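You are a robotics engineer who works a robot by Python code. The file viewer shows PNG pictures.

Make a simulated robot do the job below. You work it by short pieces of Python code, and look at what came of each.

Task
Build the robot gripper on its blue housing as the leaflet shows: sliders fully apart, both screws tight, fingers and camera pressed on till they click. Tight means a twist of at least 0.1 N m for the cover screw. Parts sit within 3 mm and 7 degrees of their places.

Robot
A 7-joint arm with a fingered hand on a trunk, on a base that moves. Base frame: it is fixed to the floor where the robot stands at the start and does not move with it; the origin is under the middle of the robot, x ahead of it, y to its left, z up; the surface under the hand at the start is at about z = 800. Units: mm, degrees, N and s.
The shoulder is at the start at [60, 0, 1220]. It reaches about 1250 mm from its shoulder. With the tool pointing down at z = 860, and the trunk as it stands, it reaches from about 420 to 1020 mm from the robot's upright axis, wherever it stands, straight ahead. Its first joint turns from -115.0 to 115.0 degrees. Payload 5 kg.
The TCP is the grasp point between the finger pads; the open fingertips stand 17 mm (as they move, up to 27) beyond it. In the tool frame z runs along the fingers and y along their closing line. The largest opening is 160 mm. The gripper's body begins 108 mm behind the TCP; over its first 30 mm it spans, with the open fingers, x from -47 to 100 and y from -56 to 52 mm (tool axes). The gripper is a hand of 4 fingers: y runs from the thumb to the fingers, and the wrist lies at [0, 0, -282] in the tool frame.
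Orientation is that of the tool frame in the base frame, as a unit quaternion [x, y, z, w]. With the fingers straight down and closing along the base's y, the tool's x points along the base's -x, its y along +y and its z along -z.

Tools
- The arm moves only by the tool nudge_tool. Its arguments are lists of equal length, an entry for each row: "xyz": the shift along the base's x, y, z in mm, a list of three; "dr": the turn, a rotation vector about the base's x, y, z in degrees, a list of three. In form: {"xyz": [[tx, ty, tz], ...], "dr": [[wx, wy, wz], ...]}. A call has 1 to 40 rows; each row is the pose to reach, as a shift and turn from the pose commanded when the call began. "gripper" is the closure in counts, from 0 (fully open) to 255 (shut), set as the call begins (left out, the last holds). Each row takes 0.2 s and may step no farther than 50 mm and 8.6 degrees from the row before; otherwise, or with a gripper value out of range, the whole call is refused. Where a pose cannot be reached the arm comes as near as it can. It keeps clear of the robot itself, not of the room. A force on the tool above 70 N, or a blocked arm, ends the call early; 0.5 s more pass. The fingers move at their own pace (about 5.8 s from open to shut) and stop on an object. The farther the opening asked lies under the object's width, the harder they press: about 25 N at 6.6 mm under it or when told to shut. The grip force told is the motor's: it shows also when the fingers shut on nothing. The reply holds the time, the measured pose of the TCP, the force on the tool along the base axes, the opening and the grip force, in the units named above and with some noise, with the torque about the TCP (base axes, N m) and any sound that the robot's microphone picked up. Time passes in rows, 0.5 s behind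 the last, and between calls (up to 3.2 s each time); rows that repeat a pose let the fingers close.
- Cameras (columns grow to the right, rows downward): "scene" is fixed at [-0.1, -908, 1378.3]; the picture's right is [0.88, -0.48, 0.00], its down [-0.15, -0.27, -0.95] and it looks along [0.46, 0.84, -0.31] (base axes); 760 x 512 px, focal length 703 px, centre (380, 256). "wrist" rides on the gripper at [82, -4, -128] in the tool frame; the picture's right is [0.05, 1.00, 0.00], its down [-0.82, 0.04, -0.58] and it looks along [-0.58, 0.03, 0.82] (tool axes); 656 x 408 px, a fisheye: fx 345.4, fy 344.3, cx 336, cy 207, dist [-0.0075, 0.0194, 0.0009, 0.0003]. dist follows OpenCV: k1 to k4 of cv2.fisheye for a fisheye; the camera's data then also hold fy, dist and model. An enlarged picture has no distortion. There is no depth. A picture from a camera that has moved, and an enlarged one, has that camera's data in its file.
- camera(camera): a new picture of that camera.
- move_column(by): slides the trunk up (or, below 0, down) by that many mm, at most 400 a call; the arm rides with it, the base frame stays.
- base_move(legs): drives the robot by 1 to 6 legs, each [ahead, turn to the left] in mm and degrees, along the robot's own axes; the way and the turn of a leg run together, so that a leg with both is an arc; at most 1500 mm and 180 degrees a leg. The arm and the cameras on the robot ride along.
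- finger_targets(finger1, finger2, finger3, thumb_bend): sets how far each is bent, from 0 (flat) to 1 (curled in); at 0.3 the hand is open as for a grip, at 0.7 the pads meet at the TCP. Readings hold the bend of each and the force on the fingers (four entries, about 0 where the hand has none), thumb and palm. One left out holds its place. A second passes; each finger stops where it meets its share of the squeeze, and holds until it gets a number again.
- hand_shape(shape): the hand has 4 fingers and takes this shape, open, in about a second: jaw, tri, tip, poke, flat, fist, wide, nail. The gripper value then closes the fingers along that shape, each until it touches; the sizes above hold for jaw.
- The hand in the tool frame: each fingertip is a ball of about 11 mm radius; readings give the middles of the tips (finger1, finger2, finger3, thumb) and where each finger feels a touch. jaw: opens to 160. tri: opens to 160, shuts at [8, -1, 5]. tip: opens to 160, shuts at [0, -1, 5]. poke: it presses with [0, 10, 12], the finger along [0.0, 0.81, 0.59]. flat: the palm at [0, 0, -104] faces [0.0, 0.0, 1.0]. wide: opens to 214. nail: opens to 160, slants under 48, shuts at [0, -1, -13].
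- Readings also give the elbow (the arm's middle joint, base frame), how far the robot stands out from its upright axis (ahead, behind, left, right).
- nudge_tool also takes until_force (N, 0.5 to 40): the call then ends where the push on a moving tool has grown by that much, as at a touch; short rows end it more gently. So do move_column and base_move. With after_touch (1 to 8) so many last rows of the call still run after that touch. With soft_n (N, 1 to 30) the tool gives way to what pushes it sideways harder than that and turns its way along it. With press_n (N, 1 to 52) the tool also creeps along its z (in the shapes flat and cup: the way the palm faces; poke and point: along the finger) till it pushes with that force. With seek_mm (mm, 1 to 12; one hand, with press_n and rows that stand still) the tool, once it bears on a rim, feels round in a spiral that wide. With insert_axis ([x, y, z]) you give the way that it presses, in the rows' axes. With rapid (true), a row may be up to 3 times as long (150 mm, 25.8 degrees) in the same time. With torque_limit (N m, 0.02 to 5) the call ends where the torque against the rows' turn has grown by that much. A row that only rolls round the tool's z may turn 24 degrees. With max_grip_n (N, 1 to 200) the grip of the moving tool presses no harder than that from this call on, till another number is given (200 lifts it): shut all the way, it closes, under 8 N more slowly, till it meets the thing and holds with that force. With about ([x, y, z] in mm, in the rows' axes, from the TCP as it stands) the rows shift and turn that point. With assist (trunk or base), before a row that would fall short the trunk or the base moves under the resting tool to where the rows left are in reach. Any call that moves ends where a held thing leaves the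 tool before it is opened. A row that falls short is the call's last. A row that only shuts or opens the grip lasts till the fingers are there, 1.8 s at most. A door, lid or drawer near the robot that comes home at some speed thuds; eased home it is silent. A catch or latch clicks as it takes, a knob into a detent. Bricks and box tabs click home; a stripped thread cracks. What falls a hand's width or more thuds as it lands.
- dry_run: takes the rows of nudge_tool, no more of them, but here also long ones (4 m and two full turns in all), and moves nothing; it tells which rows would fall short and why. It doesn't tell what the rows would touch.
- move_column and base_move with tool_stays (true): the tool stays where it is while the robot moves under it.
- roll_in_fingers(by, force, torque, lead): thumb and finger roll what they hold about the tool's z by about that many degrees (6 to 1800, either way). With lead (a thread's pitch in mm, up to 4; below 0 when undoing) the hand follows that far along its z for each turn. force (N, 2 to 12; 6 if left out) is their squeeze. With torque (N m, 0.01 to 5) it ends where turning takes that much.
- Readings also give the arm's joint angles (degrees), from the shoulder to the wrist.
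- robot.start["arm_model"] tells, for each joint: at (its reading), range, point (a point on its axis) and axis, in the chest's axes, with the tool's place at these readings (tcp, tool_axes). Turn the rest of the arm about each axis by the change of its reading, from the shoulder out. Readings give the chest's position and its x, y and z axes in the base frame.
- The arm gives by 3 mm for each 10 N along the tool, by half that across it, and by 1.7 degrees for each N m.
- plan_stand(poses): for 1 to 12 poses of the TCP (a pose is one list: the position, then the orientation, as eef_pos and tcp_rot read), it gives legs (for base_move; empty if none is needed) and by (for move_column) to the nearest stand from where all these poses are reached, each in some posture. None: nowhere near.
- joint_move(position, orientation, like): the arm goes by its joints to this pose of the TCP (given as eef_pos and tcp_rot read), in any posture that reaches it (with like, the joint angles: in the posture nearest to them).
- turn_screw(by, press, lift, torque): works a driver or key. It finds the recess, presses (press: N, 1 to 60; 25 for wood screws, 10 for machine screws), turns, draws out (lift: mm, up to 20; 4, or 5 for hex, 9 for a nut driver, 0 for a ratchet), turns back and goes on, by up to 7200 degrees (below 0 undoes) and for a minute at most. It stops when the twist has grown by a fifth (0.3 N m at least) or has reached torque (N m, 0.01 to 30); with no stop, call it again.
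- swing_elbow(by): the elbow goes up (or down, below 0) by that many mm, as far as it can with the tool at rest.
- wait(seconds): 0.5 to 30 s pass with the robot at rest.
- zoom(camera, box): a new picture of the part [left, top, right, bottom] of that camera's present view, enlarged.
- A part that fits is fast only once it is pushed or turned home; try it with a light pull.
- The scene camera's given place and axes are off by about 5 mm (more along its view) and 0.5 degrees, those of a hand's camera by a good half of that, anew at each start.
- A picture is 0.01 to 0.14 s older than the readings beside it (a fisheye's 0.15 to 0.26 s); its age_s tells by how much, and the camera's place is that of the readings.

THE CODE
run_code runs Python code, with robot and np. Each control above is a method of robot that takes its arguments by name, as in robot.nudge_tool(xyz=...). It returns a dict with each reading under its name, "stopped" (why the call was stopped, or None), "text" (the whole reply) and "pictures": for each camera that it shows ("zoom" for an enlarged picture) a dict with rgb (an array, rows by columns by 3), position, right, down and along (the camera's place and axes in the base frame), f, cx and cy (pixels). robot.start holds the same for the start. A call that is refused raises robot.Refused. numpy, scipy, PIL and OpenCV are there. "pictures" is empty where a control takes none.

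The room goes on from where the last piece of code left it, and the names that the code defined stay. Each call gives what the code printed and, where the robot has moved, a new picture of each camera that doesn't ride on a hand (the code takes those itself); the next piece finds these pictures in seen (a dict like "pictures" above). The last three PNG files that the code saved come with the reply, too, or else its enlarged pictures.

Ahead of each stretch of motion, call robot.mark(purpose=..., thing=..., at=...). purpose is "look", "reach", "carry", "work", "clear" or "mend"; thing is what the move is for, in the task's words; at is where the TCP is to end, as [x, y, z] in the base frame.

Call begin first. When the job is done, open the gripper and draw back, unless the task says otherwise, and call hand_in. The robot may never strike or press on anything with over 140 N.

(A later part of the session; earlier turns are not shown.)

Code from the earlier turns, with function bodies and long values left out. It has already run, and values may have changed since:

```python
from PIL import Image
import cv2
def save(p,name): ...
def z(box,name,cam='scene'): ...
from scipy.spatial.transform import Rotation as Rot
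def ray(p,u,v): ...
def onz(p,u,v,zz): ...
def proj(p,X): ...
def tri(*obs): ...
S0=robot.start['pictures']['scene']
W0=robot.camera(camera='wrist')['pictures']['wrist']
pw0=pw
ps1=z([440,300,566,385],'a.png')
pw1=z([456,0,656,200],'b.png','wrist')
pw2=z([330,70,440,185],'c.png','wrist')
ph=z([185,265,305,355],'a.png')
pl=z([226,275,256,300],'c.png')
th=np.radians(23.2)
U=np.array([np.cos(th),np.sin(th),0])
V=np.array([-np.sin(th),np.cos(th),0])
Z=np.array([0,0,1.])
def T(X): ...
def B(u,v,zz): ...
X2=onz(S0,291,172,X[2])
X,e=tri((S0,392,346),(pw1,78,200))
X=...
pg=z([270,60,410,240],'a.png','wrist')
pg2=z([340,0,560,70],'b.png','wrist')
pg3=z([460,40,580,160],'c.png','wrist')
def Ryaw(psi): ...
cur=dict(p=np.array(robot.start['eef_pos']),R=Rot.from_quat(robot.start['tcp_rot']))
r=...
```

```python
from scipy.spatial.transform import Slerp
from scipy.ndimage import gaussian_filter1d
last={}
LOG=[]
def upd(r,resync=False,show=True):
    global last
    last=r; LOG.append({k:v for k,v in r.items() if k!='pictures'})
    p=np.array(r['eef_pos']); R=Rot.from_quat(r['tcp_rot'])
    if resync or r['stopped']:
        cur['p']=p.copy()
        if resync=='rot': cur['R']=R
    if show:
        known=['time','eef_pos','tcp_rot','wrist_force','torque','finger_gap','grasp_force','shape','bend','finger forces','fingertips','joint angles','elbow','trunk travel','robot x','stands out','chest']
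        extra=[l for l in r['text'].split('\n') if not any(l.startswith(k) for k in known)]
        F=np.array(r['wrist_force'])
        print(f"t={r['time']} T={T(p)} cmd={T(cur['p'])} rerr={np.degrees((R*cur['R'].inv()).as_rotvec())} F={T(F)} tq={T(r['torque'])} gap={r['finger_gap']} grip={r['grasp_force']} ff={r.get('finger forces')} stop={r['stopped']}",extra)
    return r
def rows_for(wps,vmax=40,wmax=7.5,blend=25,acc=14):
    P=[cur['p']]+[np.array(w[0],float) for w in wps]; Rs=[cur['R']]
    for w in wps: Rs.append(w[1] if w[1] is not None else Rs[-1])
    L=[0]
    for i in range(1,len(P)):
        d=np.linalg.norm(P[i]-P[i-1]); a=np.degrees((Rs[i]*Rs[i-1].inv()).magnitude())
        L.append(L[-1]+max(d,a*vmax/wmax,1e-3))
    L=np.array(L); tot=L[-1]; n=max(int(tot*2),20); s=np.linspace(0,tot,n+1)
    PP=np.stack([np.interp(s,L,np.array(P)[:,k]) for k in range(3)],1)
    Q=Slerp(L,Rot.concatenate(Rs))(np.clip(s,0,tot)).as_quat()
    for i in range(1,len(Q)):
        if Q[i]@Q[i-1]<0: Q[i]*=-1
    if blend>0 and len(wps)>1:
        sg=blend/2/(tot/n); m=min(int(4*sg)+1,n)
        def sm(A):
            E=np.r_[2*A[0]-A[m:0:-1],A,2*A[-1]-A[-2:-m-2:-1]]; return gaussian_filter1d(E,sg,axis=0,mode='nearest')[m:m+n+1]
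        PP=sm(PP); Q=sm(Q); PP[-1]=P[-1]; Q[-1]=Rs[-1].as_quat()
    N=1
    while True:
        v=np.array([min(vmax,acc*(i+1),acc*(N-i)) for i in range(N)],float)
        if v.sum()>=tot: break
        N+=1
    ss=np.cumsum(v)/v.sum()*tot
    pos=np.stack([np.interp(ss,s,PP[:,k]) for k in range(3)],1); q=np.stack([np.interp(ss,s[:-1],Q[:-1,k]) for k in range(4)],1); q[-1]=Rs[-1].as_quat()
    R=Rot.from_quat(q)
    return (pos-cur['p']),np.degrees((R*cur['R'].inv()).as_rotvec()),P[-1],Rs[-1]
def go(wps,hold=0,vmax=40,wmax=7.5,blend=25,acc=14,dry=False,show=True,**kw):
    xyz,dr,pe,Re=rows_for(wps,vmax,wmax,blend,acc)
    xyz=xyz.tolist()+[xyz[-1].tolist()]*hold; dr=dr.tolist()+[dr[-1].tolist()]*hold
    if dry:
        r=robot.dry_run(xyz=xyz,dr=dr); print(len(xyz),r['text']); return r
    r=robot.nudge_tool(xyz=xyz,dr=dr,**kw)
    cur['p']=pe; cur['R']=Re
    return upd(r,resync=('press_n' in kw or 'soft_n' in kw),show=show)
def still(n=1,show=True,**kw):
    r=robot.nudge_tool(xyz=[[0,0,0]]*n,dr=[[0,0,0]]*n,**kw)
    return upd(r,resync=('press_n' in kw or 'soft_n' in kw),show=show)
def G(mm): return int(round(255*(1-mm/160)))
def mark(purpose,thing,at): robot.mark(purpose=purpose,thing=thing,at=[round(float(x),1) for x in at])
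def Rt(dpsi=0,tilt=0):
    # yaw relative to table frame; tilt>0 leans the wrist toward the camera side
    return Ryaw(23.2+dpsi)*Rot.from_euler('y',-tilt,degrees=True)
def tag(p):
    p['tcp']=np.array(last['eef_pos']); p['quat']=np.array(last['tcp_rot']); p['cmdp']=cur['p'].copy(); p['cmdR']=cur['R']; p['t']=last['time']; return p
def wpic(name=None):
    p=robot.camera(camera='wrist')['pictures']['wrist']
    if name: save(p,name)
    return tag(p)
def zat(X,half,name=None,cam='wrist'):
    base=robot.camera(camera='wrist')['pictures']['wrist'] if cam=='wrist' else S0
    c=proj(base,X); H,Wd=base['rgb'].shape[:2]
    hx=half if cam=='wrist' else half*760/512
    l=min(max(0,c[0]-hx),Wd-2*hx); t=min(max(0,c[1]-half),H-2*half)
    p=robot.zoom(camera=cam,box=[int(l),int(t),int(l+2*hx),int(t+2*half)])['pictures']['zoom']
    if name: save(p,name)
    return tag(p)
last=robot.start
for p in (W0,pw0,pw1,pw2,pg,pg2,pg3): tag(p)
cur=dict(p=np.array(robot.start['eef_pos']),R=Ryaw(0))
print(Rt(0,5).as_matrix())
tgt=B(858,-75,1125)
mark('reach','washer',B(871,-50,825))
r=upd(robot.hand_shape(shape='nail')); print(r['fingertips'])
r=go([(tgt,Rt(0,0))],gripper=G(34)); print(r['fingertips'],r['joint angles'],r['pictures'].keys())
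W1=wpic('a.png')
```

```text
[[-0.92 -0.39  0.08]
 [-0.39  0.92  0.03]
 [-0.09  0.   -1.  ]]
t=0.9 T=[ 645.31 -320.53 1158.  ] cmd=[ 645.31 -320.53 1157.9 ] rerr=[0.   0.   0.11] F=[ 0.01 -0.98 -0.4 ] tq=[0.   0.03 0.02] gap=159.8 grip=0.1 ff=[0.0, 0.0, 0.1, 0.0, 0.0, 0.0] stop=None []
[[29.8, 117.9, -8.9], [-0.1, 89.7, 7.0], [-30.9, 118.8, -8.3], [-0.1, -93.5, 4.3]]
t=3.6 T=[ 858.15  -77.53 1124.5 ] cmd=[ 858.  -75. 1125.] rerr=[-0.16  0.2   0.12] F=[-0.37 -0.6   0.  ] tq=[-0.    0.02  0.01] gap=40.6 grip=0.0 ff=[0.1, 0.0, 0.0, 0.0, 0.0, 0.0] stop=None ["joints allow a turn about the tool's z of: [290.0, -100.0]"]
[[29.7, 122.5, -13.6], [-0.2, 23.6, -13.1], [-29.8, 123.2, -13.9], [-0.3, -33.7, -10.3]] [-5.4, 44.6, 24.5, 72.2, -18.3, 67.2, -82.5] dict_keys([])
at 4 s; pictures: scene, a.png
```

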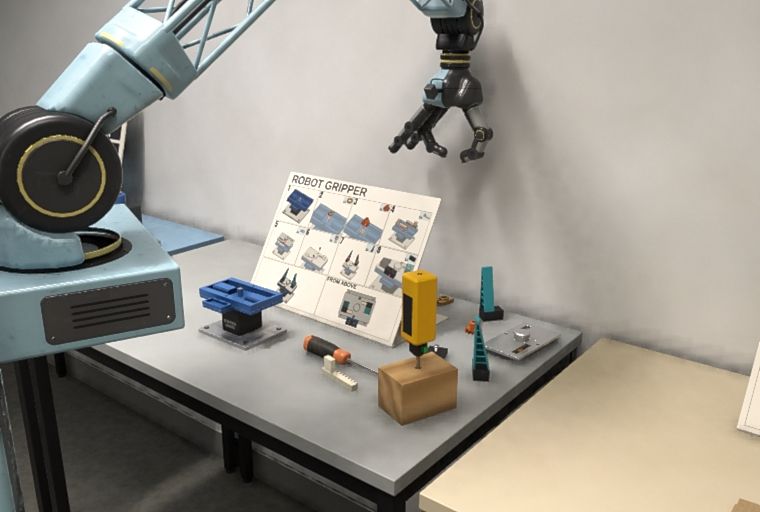

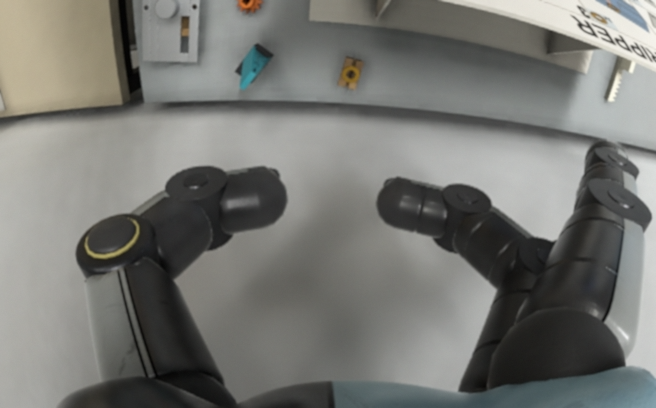

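```python
w1a=zat(B(871,-50,815),35,'a.png')
w1b=tag(z([556,20,656,150],'b.png','wrist'))
s1=z([375,60,515,175],'c.png')
print(W1['position'],W1['tcp'],Rot.from_quat(W1['quat']).inv().apply(W1['position']-W1['tcp']))
print(W0['position'],W0['tcp'],Rot.from_quat(W0['quat']).inv().apply(W0['position']-W0['tcp']))
for p in (W0,W1):
    C=np.stack([p['right'],p['down'],p['along']],1); print(np.round(Rot.from_quat(p['quat']).as_matrix().T@C,4).tolist())
```

```text
[ 744.3  231.2 1253.4] [ 819.3  266.8 1124.5] [  83.52   -3.15 -128.54]
[ 636.9  -45.4 1285.7] [ 719.4  -40.4 1157.9] [  82.51   -4.83 -127.8 ]
[[0.0496, -0.8149, -0.5775], [0.9988, 0.0413, 0.0275], [0.0013, -0.5782, 0.8159]]
[[0.0514, -0.8143, -0.5781], [0.9987, 0.0407, 0.0314], [-0.0021, -0.579, 0.8153]]
at 4 s; pictures: a.png, b.png, c.png
```

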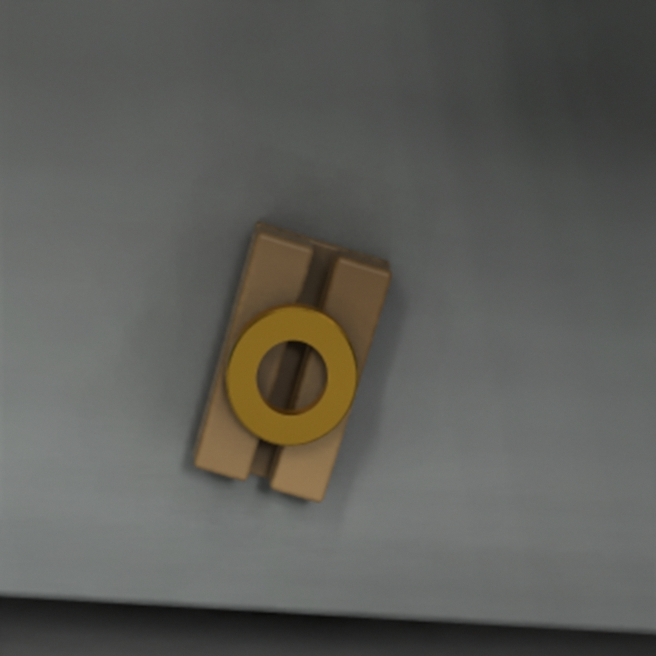

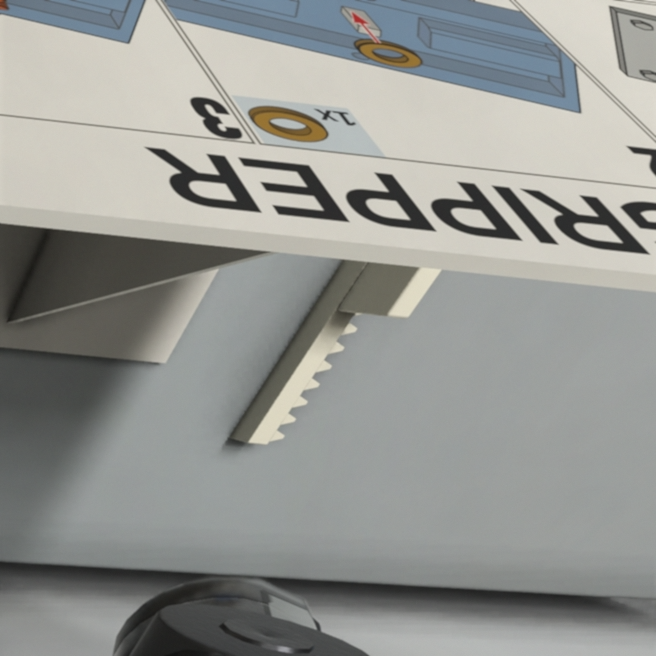

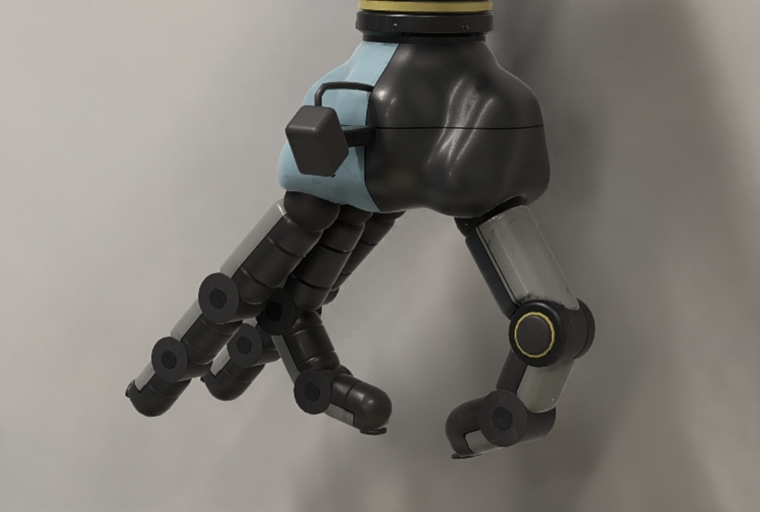

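```python
s2=z([415,130,495,172],'a.png')
w1c=tag(z([200,120,470,280],'b.png','wrist'))
s3=z([425,286,463,312],'c.png')
print(tri((s3,380,250),(w1a,291,377)))
for zz in (816,):
    a=[onz(w1a,*uv,zz) for uv in [(225,377),(357,377),(293,308),(290,446),(256,377),(328,377)]]
    print([T(x) for x in a],np.linalg.norm(a[0]-a[1]),np.linalg.norm(a[2]-a[3]),np.linalg.norm(a[4]-a[5]))
a=[onz(w1a,*uv,812) for uv in [(257,230),(391,269),(323,502),(194,465)]]
print([T(x) for x in a],[np.linalg.norm(a[i]-a[i-1]) for i in range(4)])
print('rack2',T(onz(w1b,228,440,802)),T(onz(w1b,345,260,802)),T(onz(w1b,247,444,815)),T(onz(w1b,342,311,815)))
print('foot',T(onz(w1b,165,363,805)))
print('edge',T(onz(w1a,0,597,802)),T(onz(w1a,655,631,802)))
```

```text
(array([824.31, 296.07, 813.14]), [3.59, 3.59])
[array([876.32, -66.91, 816.  ]), array([875.12, -44.49, 816.  ]), array([864.73, -56.24, 816.  ]), array([887.04, -54.97, 816.  ]), array([876.04, -61.64, 816.  ]), array([875.38, -49.41, 816.  ])] 22.457243776844305 22.346310917448065 12.249417122203385
[array([853.75, -62.97, 812.  ]), array([858.57, -40.1 , 812.  ]), array([897.29, -48.15, 812.  ]), array([892.16, -71.26, 812.  ])] [np.float64(39.29536857362319), np.float64(23.36563701955542), np.float64(39.54692349342191), np.float64(23.674855726086175)]
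rack2 [854.24 360.68 802.  ] [776.43 364.29 802.  ] [853.28 358.54 815.  ] [795.43 364.26 815.  ]
foot [821.45 305.19 805.  ]
edge [ 920.34 -105.47  802.  ] [920.21  16.37 802.  ]
at 4 s; pictures: a.png, b.png, c.png
```

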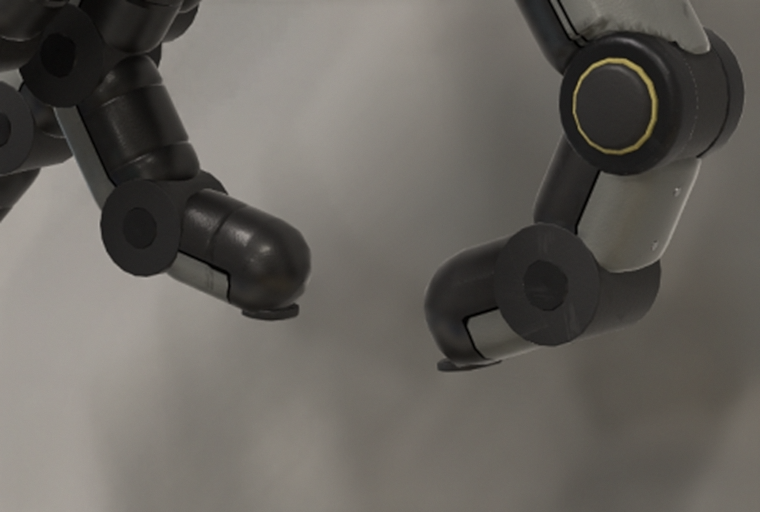

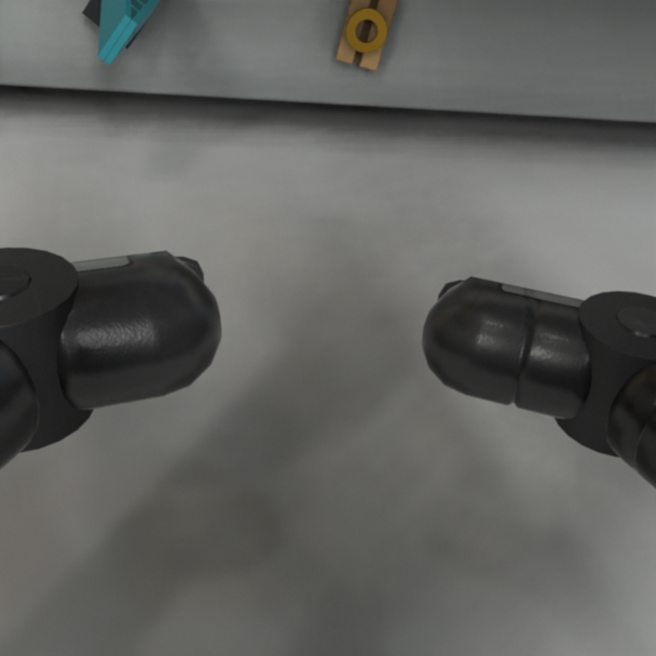

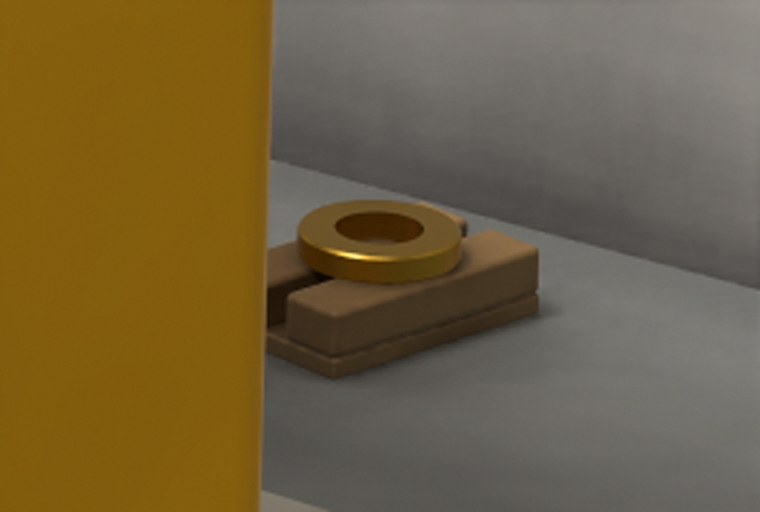

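```python
for uv in [(0,224),(655,293),(0,205),(655,271)]:
    print([T(onz(w1b,*uv,zz)) for zz in (1063,1068)])
print(T(onz(pg,430,551,802)),T(onz(pg,655,491,802)))
w1d=tag(z([90,0,210,120],'a.png','wrist'))
w1e=tag(z([200,0,300,100],'b.png','wrist'))
s4=z([380,0,540,110],'c.png')
```

```text
[array([ 773.65,   38.19, 1063.  ]), array([ 773.69,   35.07, 1068.  ])]
[array([ 777.75,  171.46, 1063.  ]), array([ 777.69,  164.84, 1068.  ])]
[array([ 770.78,   36.77, 1063.  ]), array([ 770.9 ,   33.69, 1068.  ])]
[array([ 774.26,  168.05, 1063.  ]), array([ 774.28,  161.52, 1068.  ])]
[ 915.1  -357.81  802.  ] [ 918.42 -243.42  802.  ]
at 4 s; pictures: a.png, b.png, c.png
```

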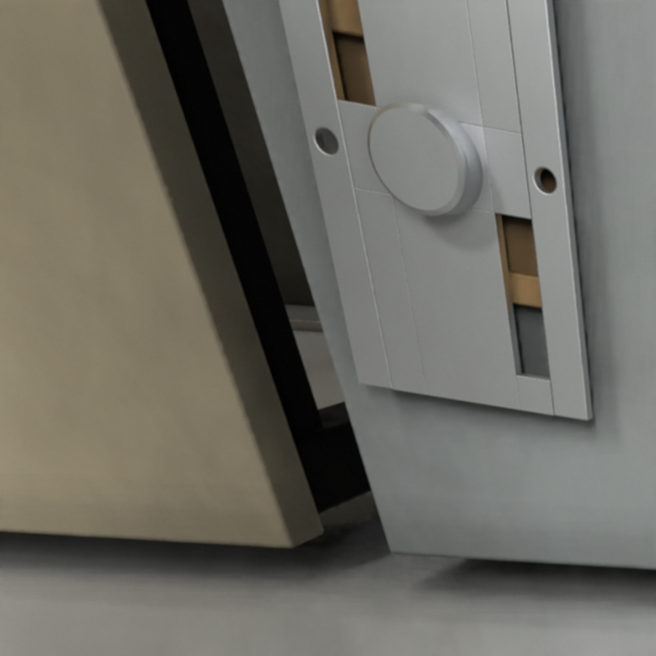

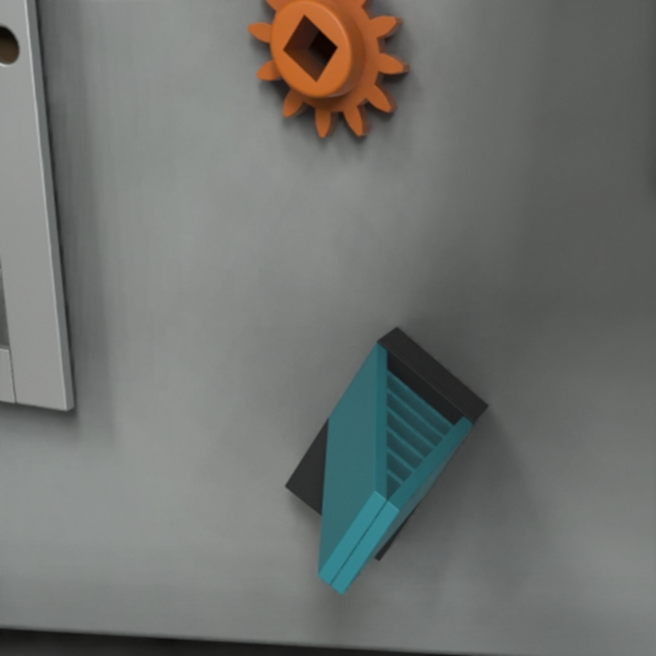

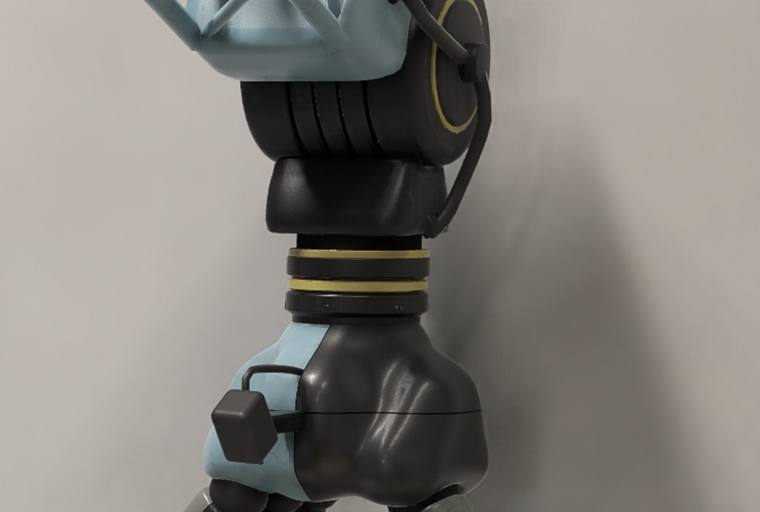

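```python
print(T(onz(w1d,300,305,0)),[T(onz(w1d,305,322,zz)) for zz in (60,80,100)],[T(onz(w1d,305,331,zz)) for zz in (60,80,100)])
print('tbl corner',T(onz(w1d,392,552,802)))
def tt(*o):
    X,e=tri(*o); print(T(X),e); return X
tt((w1d,392,552),(pg,430,551))
tt((w1d,326,141),(pw2,194,416))
tt((w1d,545,180),(pw2,441,357))
tt((w1e,311,48),(pw0,372,428))
a=tt((w1e,343,594),(pw0,484,640))
tt((w1e,286,486),(pw0,366,576))
```

```text
[ 922.97 -862.75    0.  ] [array([ 930.47, -825.69,   60.  ]), array([ 927.87, -813.21,   80.  ]), array([ 925.27, -800.72,  100.  ])] [array([ 938.43, -828.51,   60.  ]), array([ 935.69, -815.98,   80.  ]), array([ 932.96, -803.45,  100.  ])]
tbl corner [ 917.95 -356.58  802.  ]
[ 918.86 -358.76  797.6 ] [0.59, 0.59]
[ 777.98 -327.99  815.5 ] [0.01, 0.01]
[ 784.95 -257.76  815.26] [0.1, 0.1]
[ 782.08 -187.53  821.76] [0.27, 0.27]
[ 873.9  -170.15  909.68] [0.1, 0.1]
[ 873.29 -204.54  821.69] [0.04, 0.04]
at 4 s; pictures: none, as the robot has not moved
```

```python
mark('reach','washer',B(876,-56,820))
r=upd(robot.hand_shape(shape='tip'))
r=go([(B(881,-56,1060),Rt(0,0)),(B(881,-55,905),Rt(0,0)),(B(876,-55,860),Rt(-3,0))],vmax=24,gripper=G(40),hold=2); print(r['fingertips'],r['joint angles'])
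W2=wpic('a.png')
w2a=tag(z([220,110,450,300],'b.png','wrist'))
s5=zat(B(876,-55,845),35,'c.png','scene')
```

```text
t=4.6 T=[ 857.85  -77.73 1124.9 ] cmd=[ 858.  -75. 1125.] rerr=[-0.05  0.22  0.12] F=[ 1.1   1.05 -0.3 ] tq=[ 0.01 -0.02 -0.01] gap=159.5 grip=0.1 ff=[0.1, 0.1, 0.1, 0.0, 0.1, 0.0] stop=None []
t=7.8 T=[876.6  -53.78 859.3 ] cmd=[876. -55. 860.] rerr=[-0.11 -0.02 -0.28] F=[-0.33  0.25  0.1 ] tq=[-0.01 -0.02  0.02] gap=40.7 grip=0.1 ff=[0.0, 0.0, 0.1, 0.1, 0.0, 0.1] stop=None ['mean force: [-0.02, 0.1, -0.63]', "joints allow a turn about the tool's z of: [290.0, -110.0]"]
[[30.5, 124.9, -15.0], [0.2, 29.5, 6.2], [-30.4, 125.6, -15.2], [-0.2, -32.9, 3.9]] [-10.3, 62.4, 19.0, 72.5, -22.5, 48.9, -75.3]
at 8 s; pictures: scene, a.png, b.png, c.png
```

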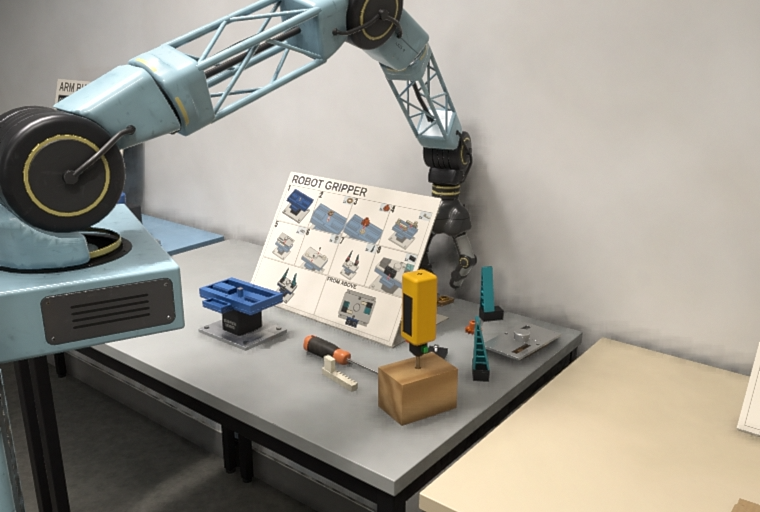

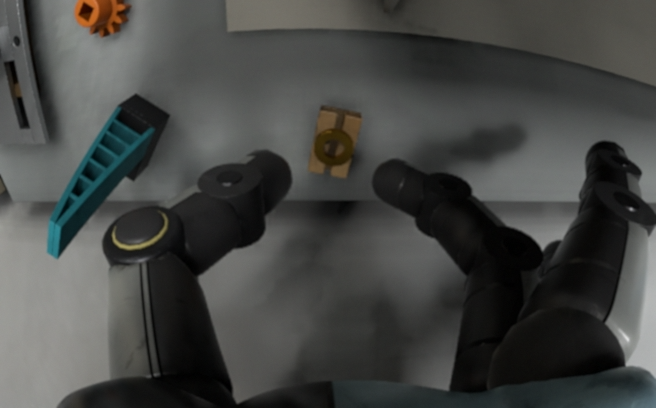

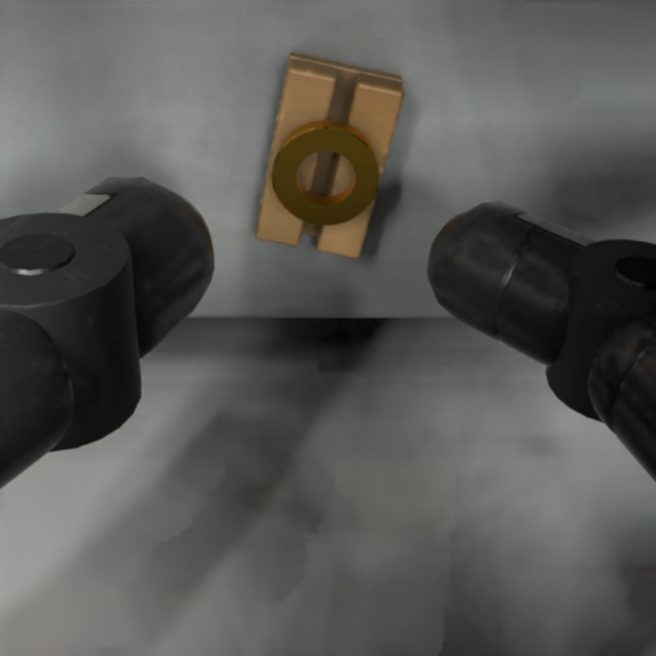

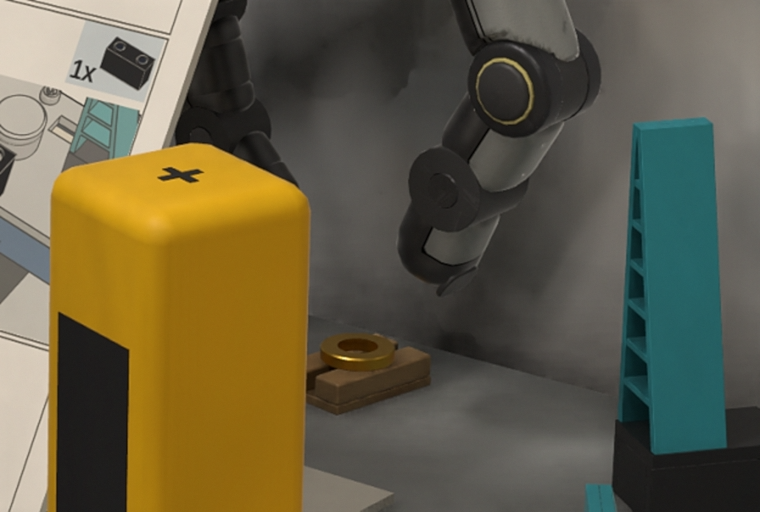

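```python
WP=[W0,W1,W2]
def mount():
    ps=[];Rs=[]
    for p in WP:
        R=Rot.from_quat(p['quat']); ps.append(R.inv().apply(p['position']-p['tcp']))
        Rs.append(R.inv()*Rot.from_matrix(np.stack([p['right'],p['down'],p['along']],1)))
    return np.mean(ps,0),Rot.concatenate(Rs).mean(),np.array(ps)
mp,mR,allp=mount(); print(mp,allp)
def toolpose(p):
    C=Rot.from_matrix(np.stack([p['right'],p['down'],p['along']],1)); R=C*mR.inv(); return p['position']-R.apply(mp),R
for p in WP:
    a,b=toolpose(p); print(T(a),T(p['cmdp']),np.degrees((b*p['cmdR'].inv()).as_rotvec()))
def bright(rgb,g=0.6): return (255*(rgb/255.)**g).astype(np.uint8)
def poly(im,p,X,col=(255,0,0),closed=True):
    q=np.atleast_2d(proj(p,X)); cv2.polylines(im,[np.round(q*16).astype(np.int32)],closed,col,1,cv2.LINE_AA,4)
def ball(im,p,c,r,col=(255,0,0)):
    d=c-p['position']; D=np.linalg.norm(d); d/=D; e1=np.cross(d,[0.3,0.5,0.8]); e1/=np.linalg.norm(e1); e2=np.cross(d,e1)
    a=np.linspace(0,2*np.pi,60)[:,None]; rr=r*np.sqrt(1-(r/D)**2)
    poly(im,p,c-d*r*r/D+rr*(np.cos(a)*e1+np.sin(a)*e2),col)
w2b=tag(z([245,100,425,230],'b.png','wrist'))
im=bright(w2b['rgb']); tp,tR=toolpose(W2)
ball(im,w2b,tp+tR.apply([0,29.5,6.2]),11); ball(im,w2b,tp+tR.apply([0,-32.9,3.9]),13)
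Image.fromarray(im).save('b.png')
im=bright(w1c['rgb']); tp,tR=toolpose(W1)
ball(im,w1c,tp+tR.apply([0,23.6,-13.1]),11); ball(im,w1c,tp+tR.apply([0,-33.7,-10.3]),13)
Image.fromarray(im).save('a.png')
tt((w2a,326,175),(w1a,291,377.5))
tt((w2a,256,238),(w1a,194,465))
tt((w2a,360,258),(w1a,323,502))
```

```text
[  83.01   -4.21 -128.27] [[  82.51   -4.83 -127.8 ]
 [  83.52   -3.15 -128.54]
 [  83.01   -4.65 -128.46]]
[ 645.48 -321.76 1157.51] [ 645.31 -320.53 1157.9 ] [-0.14 -0.06 -0.09]
[ 857.88  -76.31 1124.93] [ 858.  -75. 1125.] [-0.06  0.13  0.13]
[876.23 -53.92 859.27] [876. -55. 860.] [-0.1   0.16 -0.2 ]
[877.11 -55.06 810.73] [0.34, 0.34]
[893.31 -70.79 808.33] [0.43, 0.43]
[898.07 -47.63 809.35] [0.33, 0.33]
at 8 s; pictures: b.png, a.png
```

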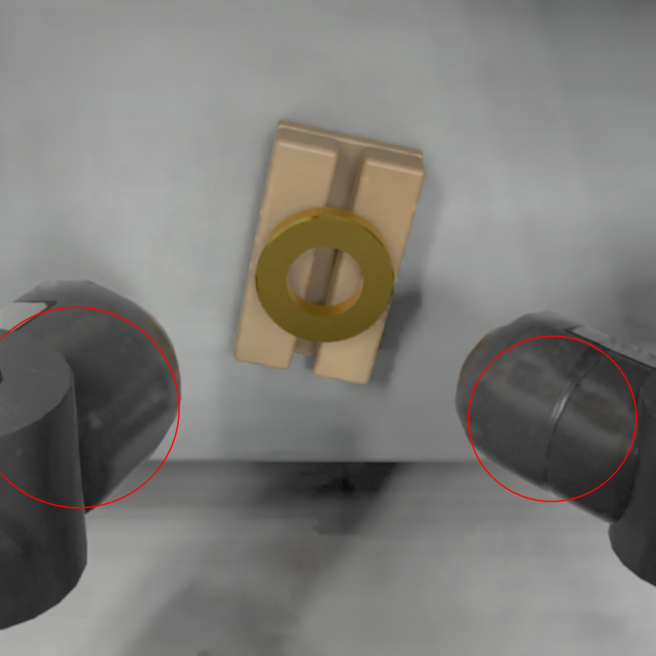

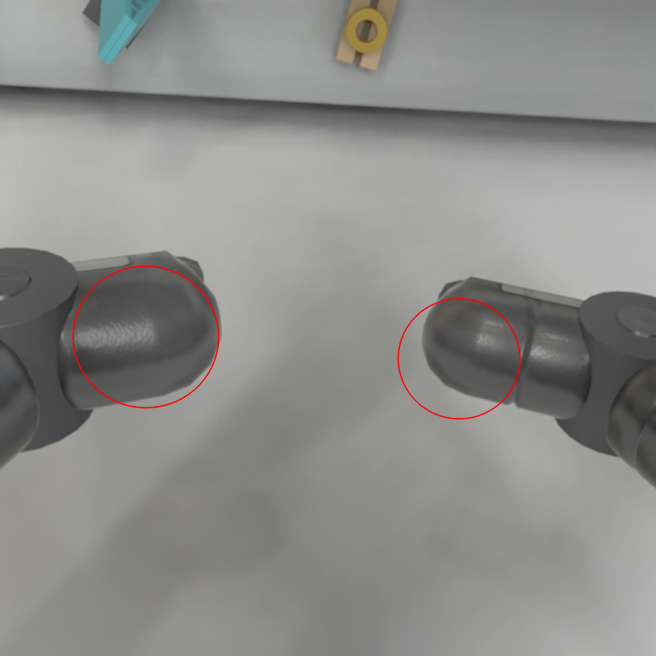

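```python
def shifted(p,d):
    q=dict(p); q['position']=p['position']+d[0]*p['right']+d[1]*p['down']+d[2]*p['along']; return q
def up(p,box,k):
    q=dict(p); l,t,r_,b=box; q['rgb']=cv2.resize(p['rgb'][t:b,l:r_],None,fx=k,fy=k,interpolation=cv2.INTER_CUBIC)
    q['f']=p['f']*k; q['cx']=(p['cx']-l+0.5)*k-0.5; q['cy']=(p['cy']-t+0.5)*k-0.5
    if 'fy' in p: q['fy']=p['fy']*k
    return q
d=[0.8,2.9,0]
tp,tR=toolpose(W0); ims=[]
for box in ([100,130,220,250],[465,100,585,220]):
    q=up(shifted(W0,d),box,5); im=bright(q['rgb'])
    for c,rr in [((30,91,6),11),((0,91,6),11),((-30,91,6),11),((0,-93,4),13)]: ball(im,q,tp+tR.apply(c),rr)
    ims.append(im)
Image.fromarray(np.hstack(ims)).save('a.png')
q=shifted(w2b,d); im=bright(q['rgb']); tp,tR=toolpose(W2)
ball(im,q,tp+tR.apply([0,30.5,6.2]),11); ball(im,q,tp+tR.apply([0,-33,3.9]),13)
w2c=tag(z([556,120,656,220],'c.png','wrist')); q=shifted(w2c,d); im2=bright(q['rgb']); ball(im2,q,tp+tR.apply([30,125.2,-15.1]),11)
Image.fromarray(np.hstack([im,im2])).save('b.png')
q=shifted(pw1,d); im=bright(q['rgb']); tp,tR=toolpose(W0)
for c,rr in [((30,91,6),11),((0,91,6),11),((-30,91,6),11)]: ball(im,q,tp+tR.apply(c),rr)
Image.fromarray(im).save('c.png')
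```

```text
at 8 s; pictures: a.png, b.png, c.png
```

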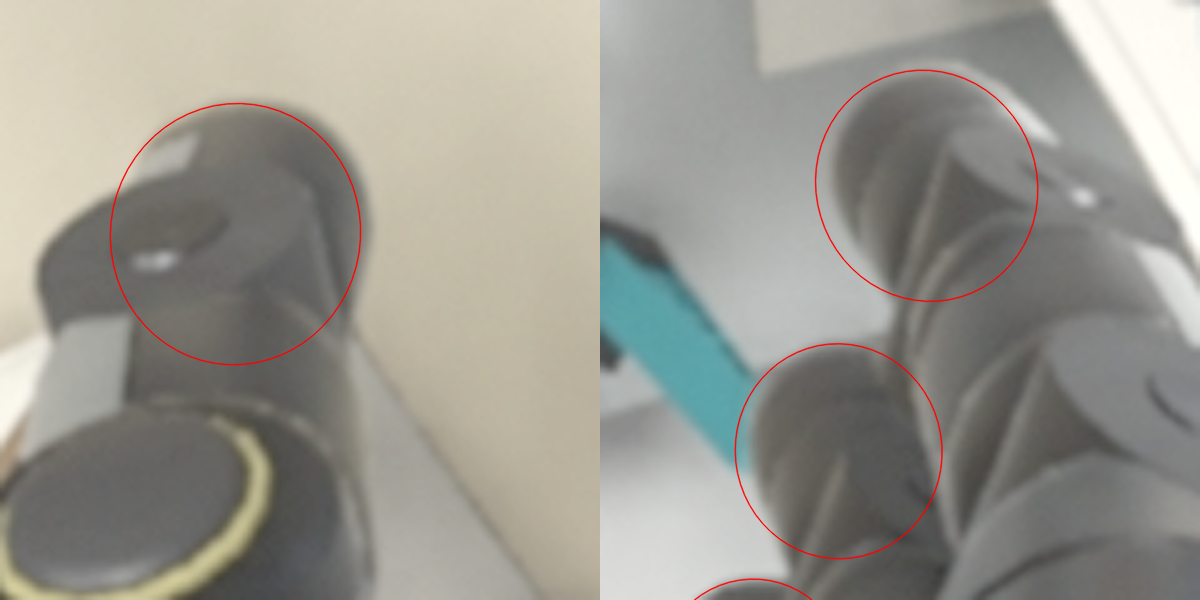

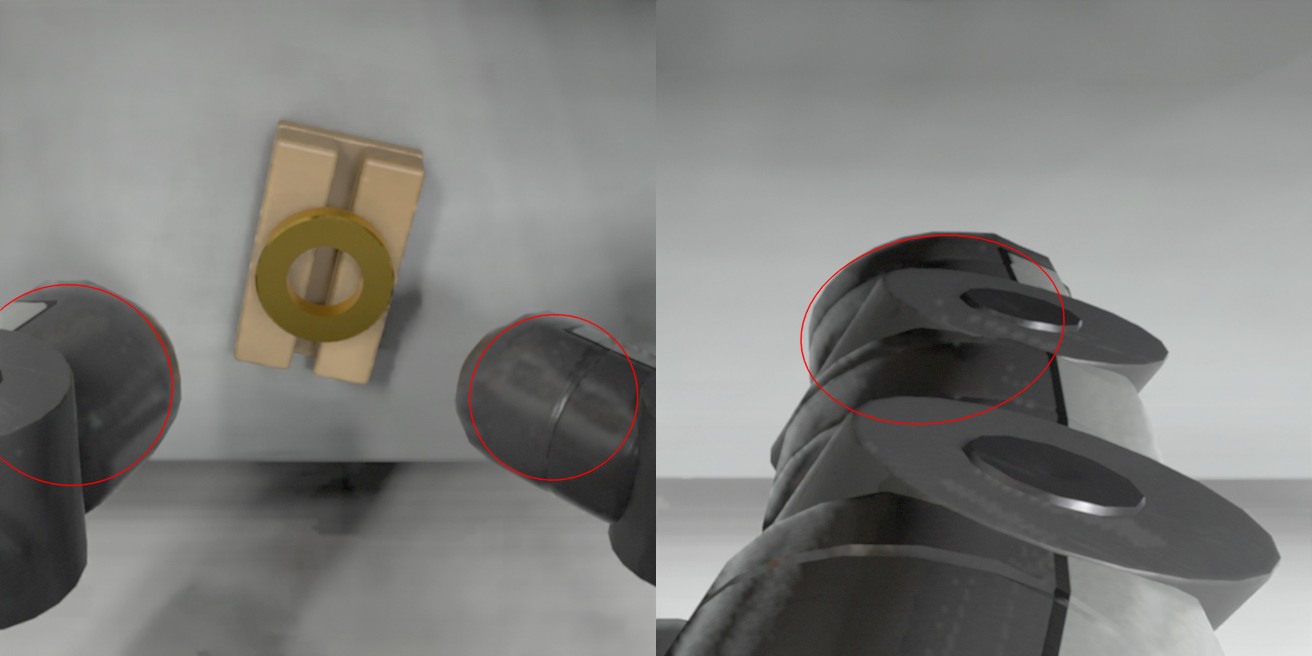

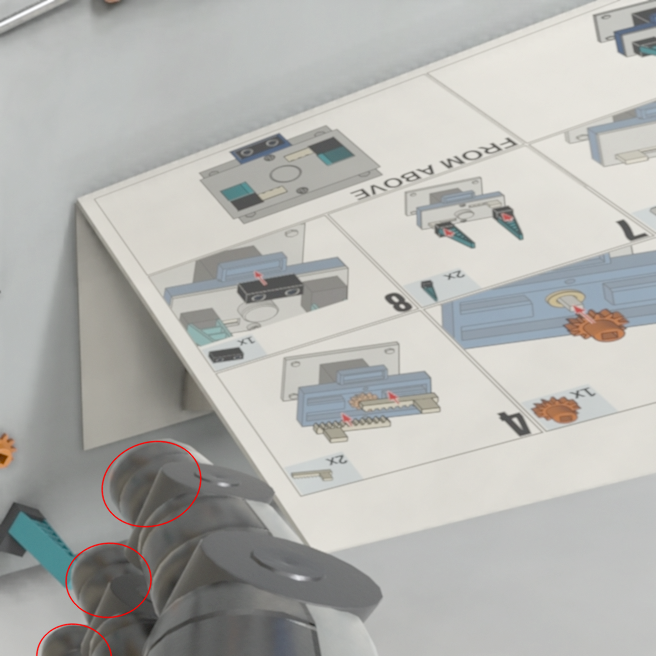

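```python
DW=np.array([-0.3,3.0,0.3])
def C(p): return shifted(p,DW)
Xw=tt((C(w2a),326,175),(C(w1a),291,377.5))
tp,tR=toolpose(W2); th_=tp+tR.apply([0,-33,3.9])
print(proj(s5,th_)-[440,244],proj(s5,Xw)-[358,346])
print(T(onz(C(w2b),325,279,812)))
print(last['bend'])
```

```text
[879.7  -55.3  812.34] [0.26, 0.26]
[31.53  3.87] [29.11  8.55]
[880.14 -55.09 812.  ]
[0.01, 0.6, 0.01, 0.59]
at 8 s; pictures: none, as the robot has not moved
```

```python
r=go([(B(879.8,-55.3,820.8),Rt(-4,0))],vmax=14,acc=6,gripper=G(30),hold=1); print(r['fingertips'])
W3=wpic(); WP.append(W3); mp,mR,allp=mount()
def wz(box=[255,115,415,245],name='a.png',g=0.7):
    p=tag(robot.zoom(camera='wrist',box=box)['pictures']['zoom']); Image.fromarray(bright(p['rgb'],g)).save(name); return p
w3=wz(); print(T(toolpose(W3)[0]))
s6=zat(B(876,-45,818),14,'c.png','scene'); Image.fromarray(bright(s6['rgb'])).save('c.png')
```

```text
t=9.2 T=[877.49 -54.49 820.2 ] cmd=[879.8 -55.3 820.8] rerr=[-0.04  0.23  0.5 ] F=[-0.58  0.68 -0.3 ] tq=[-0.04 -0.02 -0.01] gap=31.1 grip=0.2 ff=[0.1, 0.0, 0.0, 0.0, 0.1, 0.0] stop=None ["joints allow a turn about the tool's z of: [290.0, -110.0]"]
[[30.5, 124.9, -15.0], [0.2, 26.3, 5.8], [-30.4, 125.6, -15.2], [-0.4, -26.8, 4.3]]
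[878.54 -54.83 820.99]
at 9 s; pictures: scene, a.png, c.png
```

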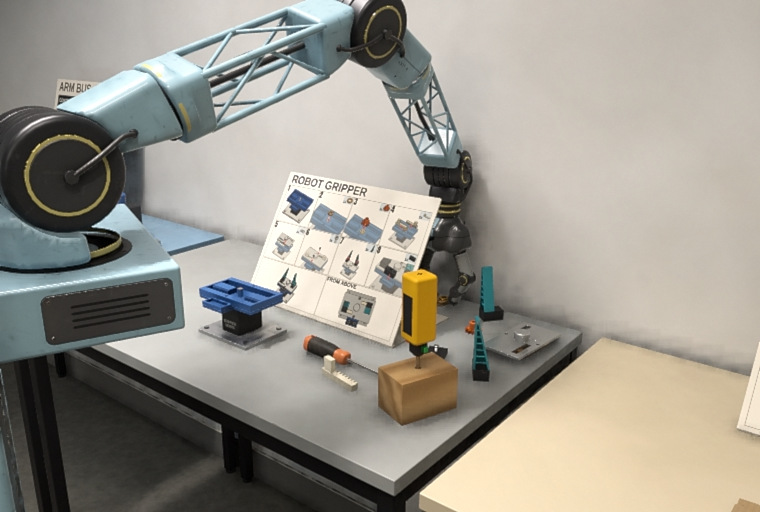

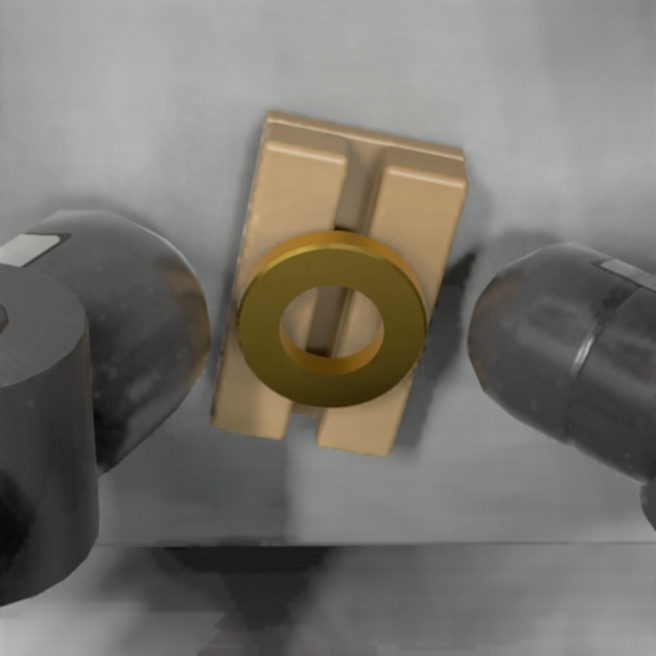

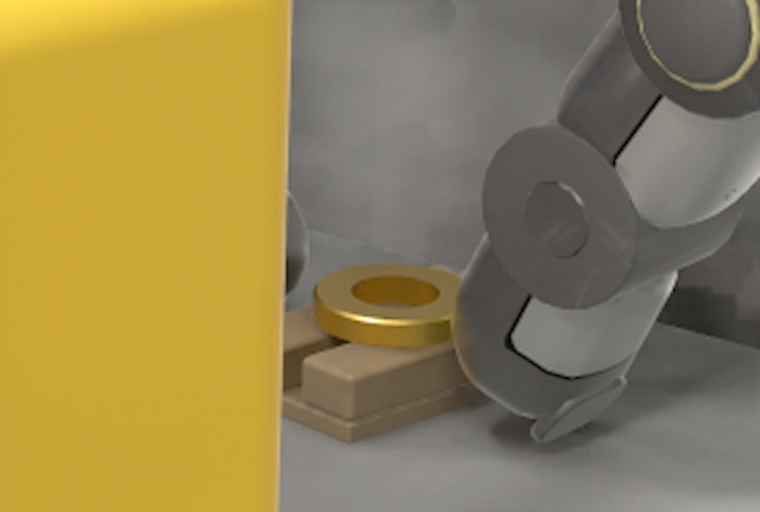

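```python
r=go([(B(881.4,-55.5,820.0),None)],gripper=255,max_grip_n=8,hold=5); print(r['fingertips'])
w4=wz(); print(T(toolpose(w4)[0])); WP.append(w4)
s6=zat(B(876,-45,818),14,'c.png','scene'); Image.fromarray(bright(s6['rgb'])).save('c.png')
```

```text
t=10.8 T=[878.96 -57.4  819.9 ] cmd=[881.4 -55.5 820. ] rerr=[-0.13  0.09 -0.2 ] F=[0.12 0.28 1.2 ] tq=[-0.02  0.01 -0.02] gap=20.7 grip=8.4 ff=[0.1, 5.8, 0.0, 0.0, 6.2, 0.0] stop=None ['mean force: [-0.19, -0.32, 0.7]', 'touch: [-, [0.1, 11.3, 5.7], -, [-0.1, -11.6, 7.0]]', "joints allow a turn about the tool's z of: [290.0, -110.0]"]
[[30.2, 108.1, -2.0], [-0.2, 19.2, 4.2], [-30.4, 109.2, -3.5], [0.1, -20.9, 2.8]]
[878.9  -54.84 820.22]
at 11 s; pictures: scene, a.png, c.png
```

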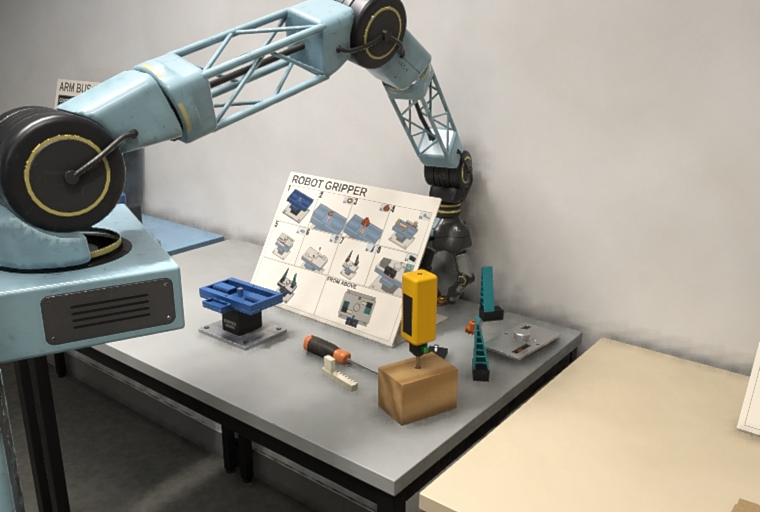

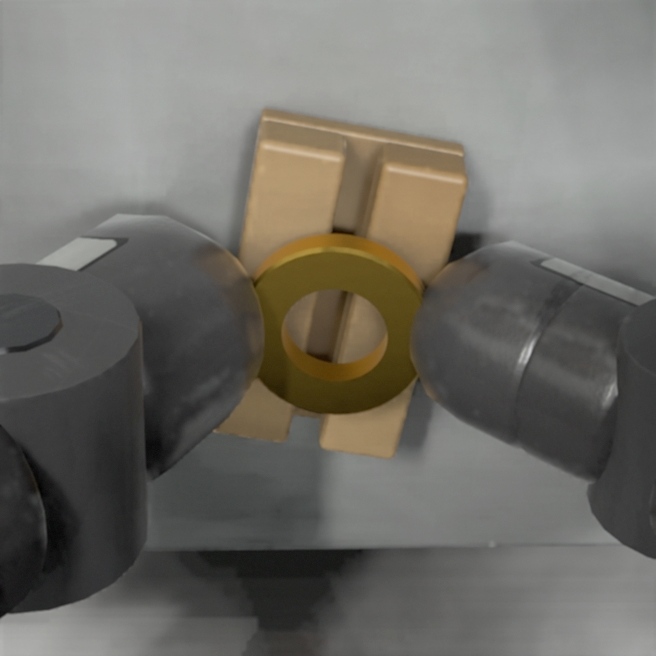

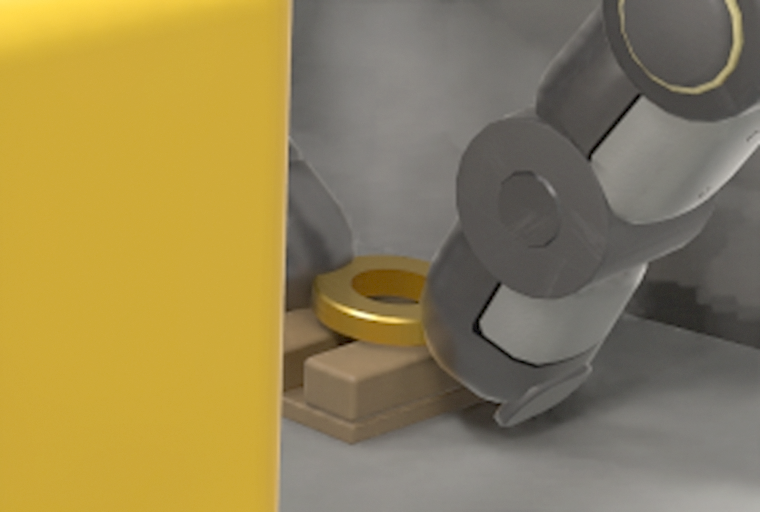

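```python
from scipy.optimize import least_squares
mp,mR,allp=mount(); print(mp)
SC=[]  # (pic,u,v,X,sigma_mm)
SC.append((s5,358,346,B(880,-55.2,812.3),0.5))
SC.append((ps1,398,202,tt((C(w1d),545,180),(C(pw2),441,357)),0.8))
SC.append((ps1,590,267,tt((C(w1d),326,141),(C(pw2),194,416)),0.8))
SC.append((s5,440,244,th_,1.5))
tp,tR=toolpose(W1)
SC.append((s2,482,305,tp+tR.apply([0,-33.7,-10.3]),2))
SC.append((s1,152,393,tp+tR.apply([30,124,-14.5]),2))
tp,tR=toolpose(W0)
s0h=dict(S0); k=512/210; s0h.update(f=703.4*k,cx=380+(380-515)*k,cy=256+(256-105)*k)
SC.append((s0h,250,415,tp+tR.apply([30,91,6]),1.5))
SC.append((s0h,321,407,tp+tR.apply([-30,91,6]),1.5))
def CS(p,x=None):
    x=SX if x is None else x
    q=dict(p); R=Rot.from_rotvec(np.radians(x[3:]))
    q['position']=p['position']+x[0]*p['right']+x[1]*p['down']+x[2]*p['along']
    for k in ('right','down','along'): q[k]=R.apply(p[k])
    return q
def fit_scene():
    def res(x):
        o=[]
        for p,u,v,X,s in SC:
            q=CS(p,x); o+=list((proj(q,X)-[u,v])/p['f']*np.linalg.norm(X-q['position'])/s)
        return np.r_[o,x/np.array([4,4,8,.4,.4,.4])]
    r=least_squares(res,np.zeros(6)); print(r.x,r.fun); return r.x
SX=fit_scene()
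q=CS(ph)
for zz in (800.3,):
    P=[T(onz(q,*uv,zz)) for uv in [(116,381),(386,490),(621,385)]]
    print(P,np.linalg.norm(P[0]-P[1]),np.linalg.norm(P[2]-P[1]),(P[0]+P[2])/2)
for zz in (884,888):
    P=[T(onz(q,*uv,zz)) for uv in [(119,132),(411,234),(596,159),(305,70)]]
    print(P,np.linalg.norm(P[0]-P[1]),np.linalg.norm(P[2]-P[1]),np.mean(P,0),np.degrees(np.arctan2(*(P[2]-P[1])[1::-1])),np.degrees(np.arctan2(*(P[0]-P[1])[1::-1])))
print([T(onz(CS(pl),*uv,896)) for uv in [(328,270),(368,287),(415,270),(374,255)]])
```

```text
[  82.74   -3.68 -128.58]
[ 787.79 -258.69  815.28] [0.33, 0.33]
[ 780.79 -329.14  815.56] [0.21, 0.21]
[ 4.39 -0.55  5.05 -0.2  -0.11 -0.13] [-0.59  0.71  0.33 -0.51  0.1  -0.71  0.28 -0.65  0.33  0.11  0.09 -0.39  0.58  0.43  0.16  0.57  1.1  -0.14  0.63 -0.51 -0.28 -0.32]
[array([442.31, 240.83, 800.3 ]), array([441.85, 100.53, 800.3 ]), array([549.74,  99.9 , 800.3 ])] 140.30092114388657 107.89708464362963 [496.03 170.37 800.3 ]
[array([462.83, 255.25, 884.  ]), array([461.74, 103.89, 884.  ]), array([547.94, 105.82, 884.  ]), array([546.06, 254.18, 884.  ])] 151.36242683074494 86.22102747799124 [504.64 179.79 884.  ] 1.2797736596951468 89.58523732124482
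[array([456.23, 246.41, 888.  ]), array([455.15,  96.28, 888.  ]), array([540.65,  98.19, 888.  ]), array([538.79, 245.35, 888.  ])] 150.13502168351187 85.52185704882949 [497.7  171.56 888.  ] 1.2797736596951448 89.58523732124482
[array([489.02, 169.4 , 896.  ]), array([488.12, 161.15, 896.  ]), array([495.58, 161.16, 896.  ]), array([495.98, 169.01, 896.  ])]
at 11 s; pictures: none, as the robot has not moved
```

```python
mark('carry','washer',B(496,170,900))
wps=[(B(882,-55.5,850),Rt(-2,0)),(B(882.5,-55.5,900),Rt(0,0)),(B(882,-55.5,1040),Rt(0,0)),(B(865,-50,1125),Rt(0,0)),(B(700,30,1125),Rt(20,0)),(B(510,162,1000),Rt(60,0)),(B(496,170,950),Rt(60,0))]
go(wps,dry=True)
r=go(wps,vmax=32,acc=9,hold=1); print(r['fingertips'],r['joint angles'])
W5=wpic('b.png'); WP.append(W5); mp,mR,allp=mount(); print(T(toolpose(W5)[0]))
w5=wz([245,80,425,240])
s7=zat(B(496,170,912),28,'c.png','scene')
```

```text
23 every row is in reach
fingertips at the last pose, as now bent (base frame): [[277.0, 334.0, 953.0], [369.0, 353.0, 946.0], [284.0, 393.0, 954.0], [409.0, 348.0, 948.0]]
t=11.8 T=[880.43 -54.22 882.8 ] cmd=[880.43 -54.22 882.8 ] rerr=[  0.     0.   -60.83] F=[ 0.09 -0.8   0.  ] tq=[ 0.   -0.02  0.01] gap=7.9 grip=0.1 ff=[0.0, 0.0, 0.0, 0.0, 0.1, 0.0] stop=stopped in row 4: the held thing left the tool; the commanded pose is now the measured one ["joints allow a turn about the tool's z of: [290.0, -110.0]", 'stopped in row 4: the held thing left the tool; the commanded pose is now the measured one']
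[[29.5, 120.8, -10.5], [0.0, 12.6, 5.8], [-29.8, 120.7, -10.9], [0.2, -15.5, 3.5]] [-10.0, 61.2, 19.9, 71.9, -22.8, 50.7, -77.6]
[880.28 -55.2  881.89]
at 12 s; pictures: scene, b.png, a.png, c.png
```

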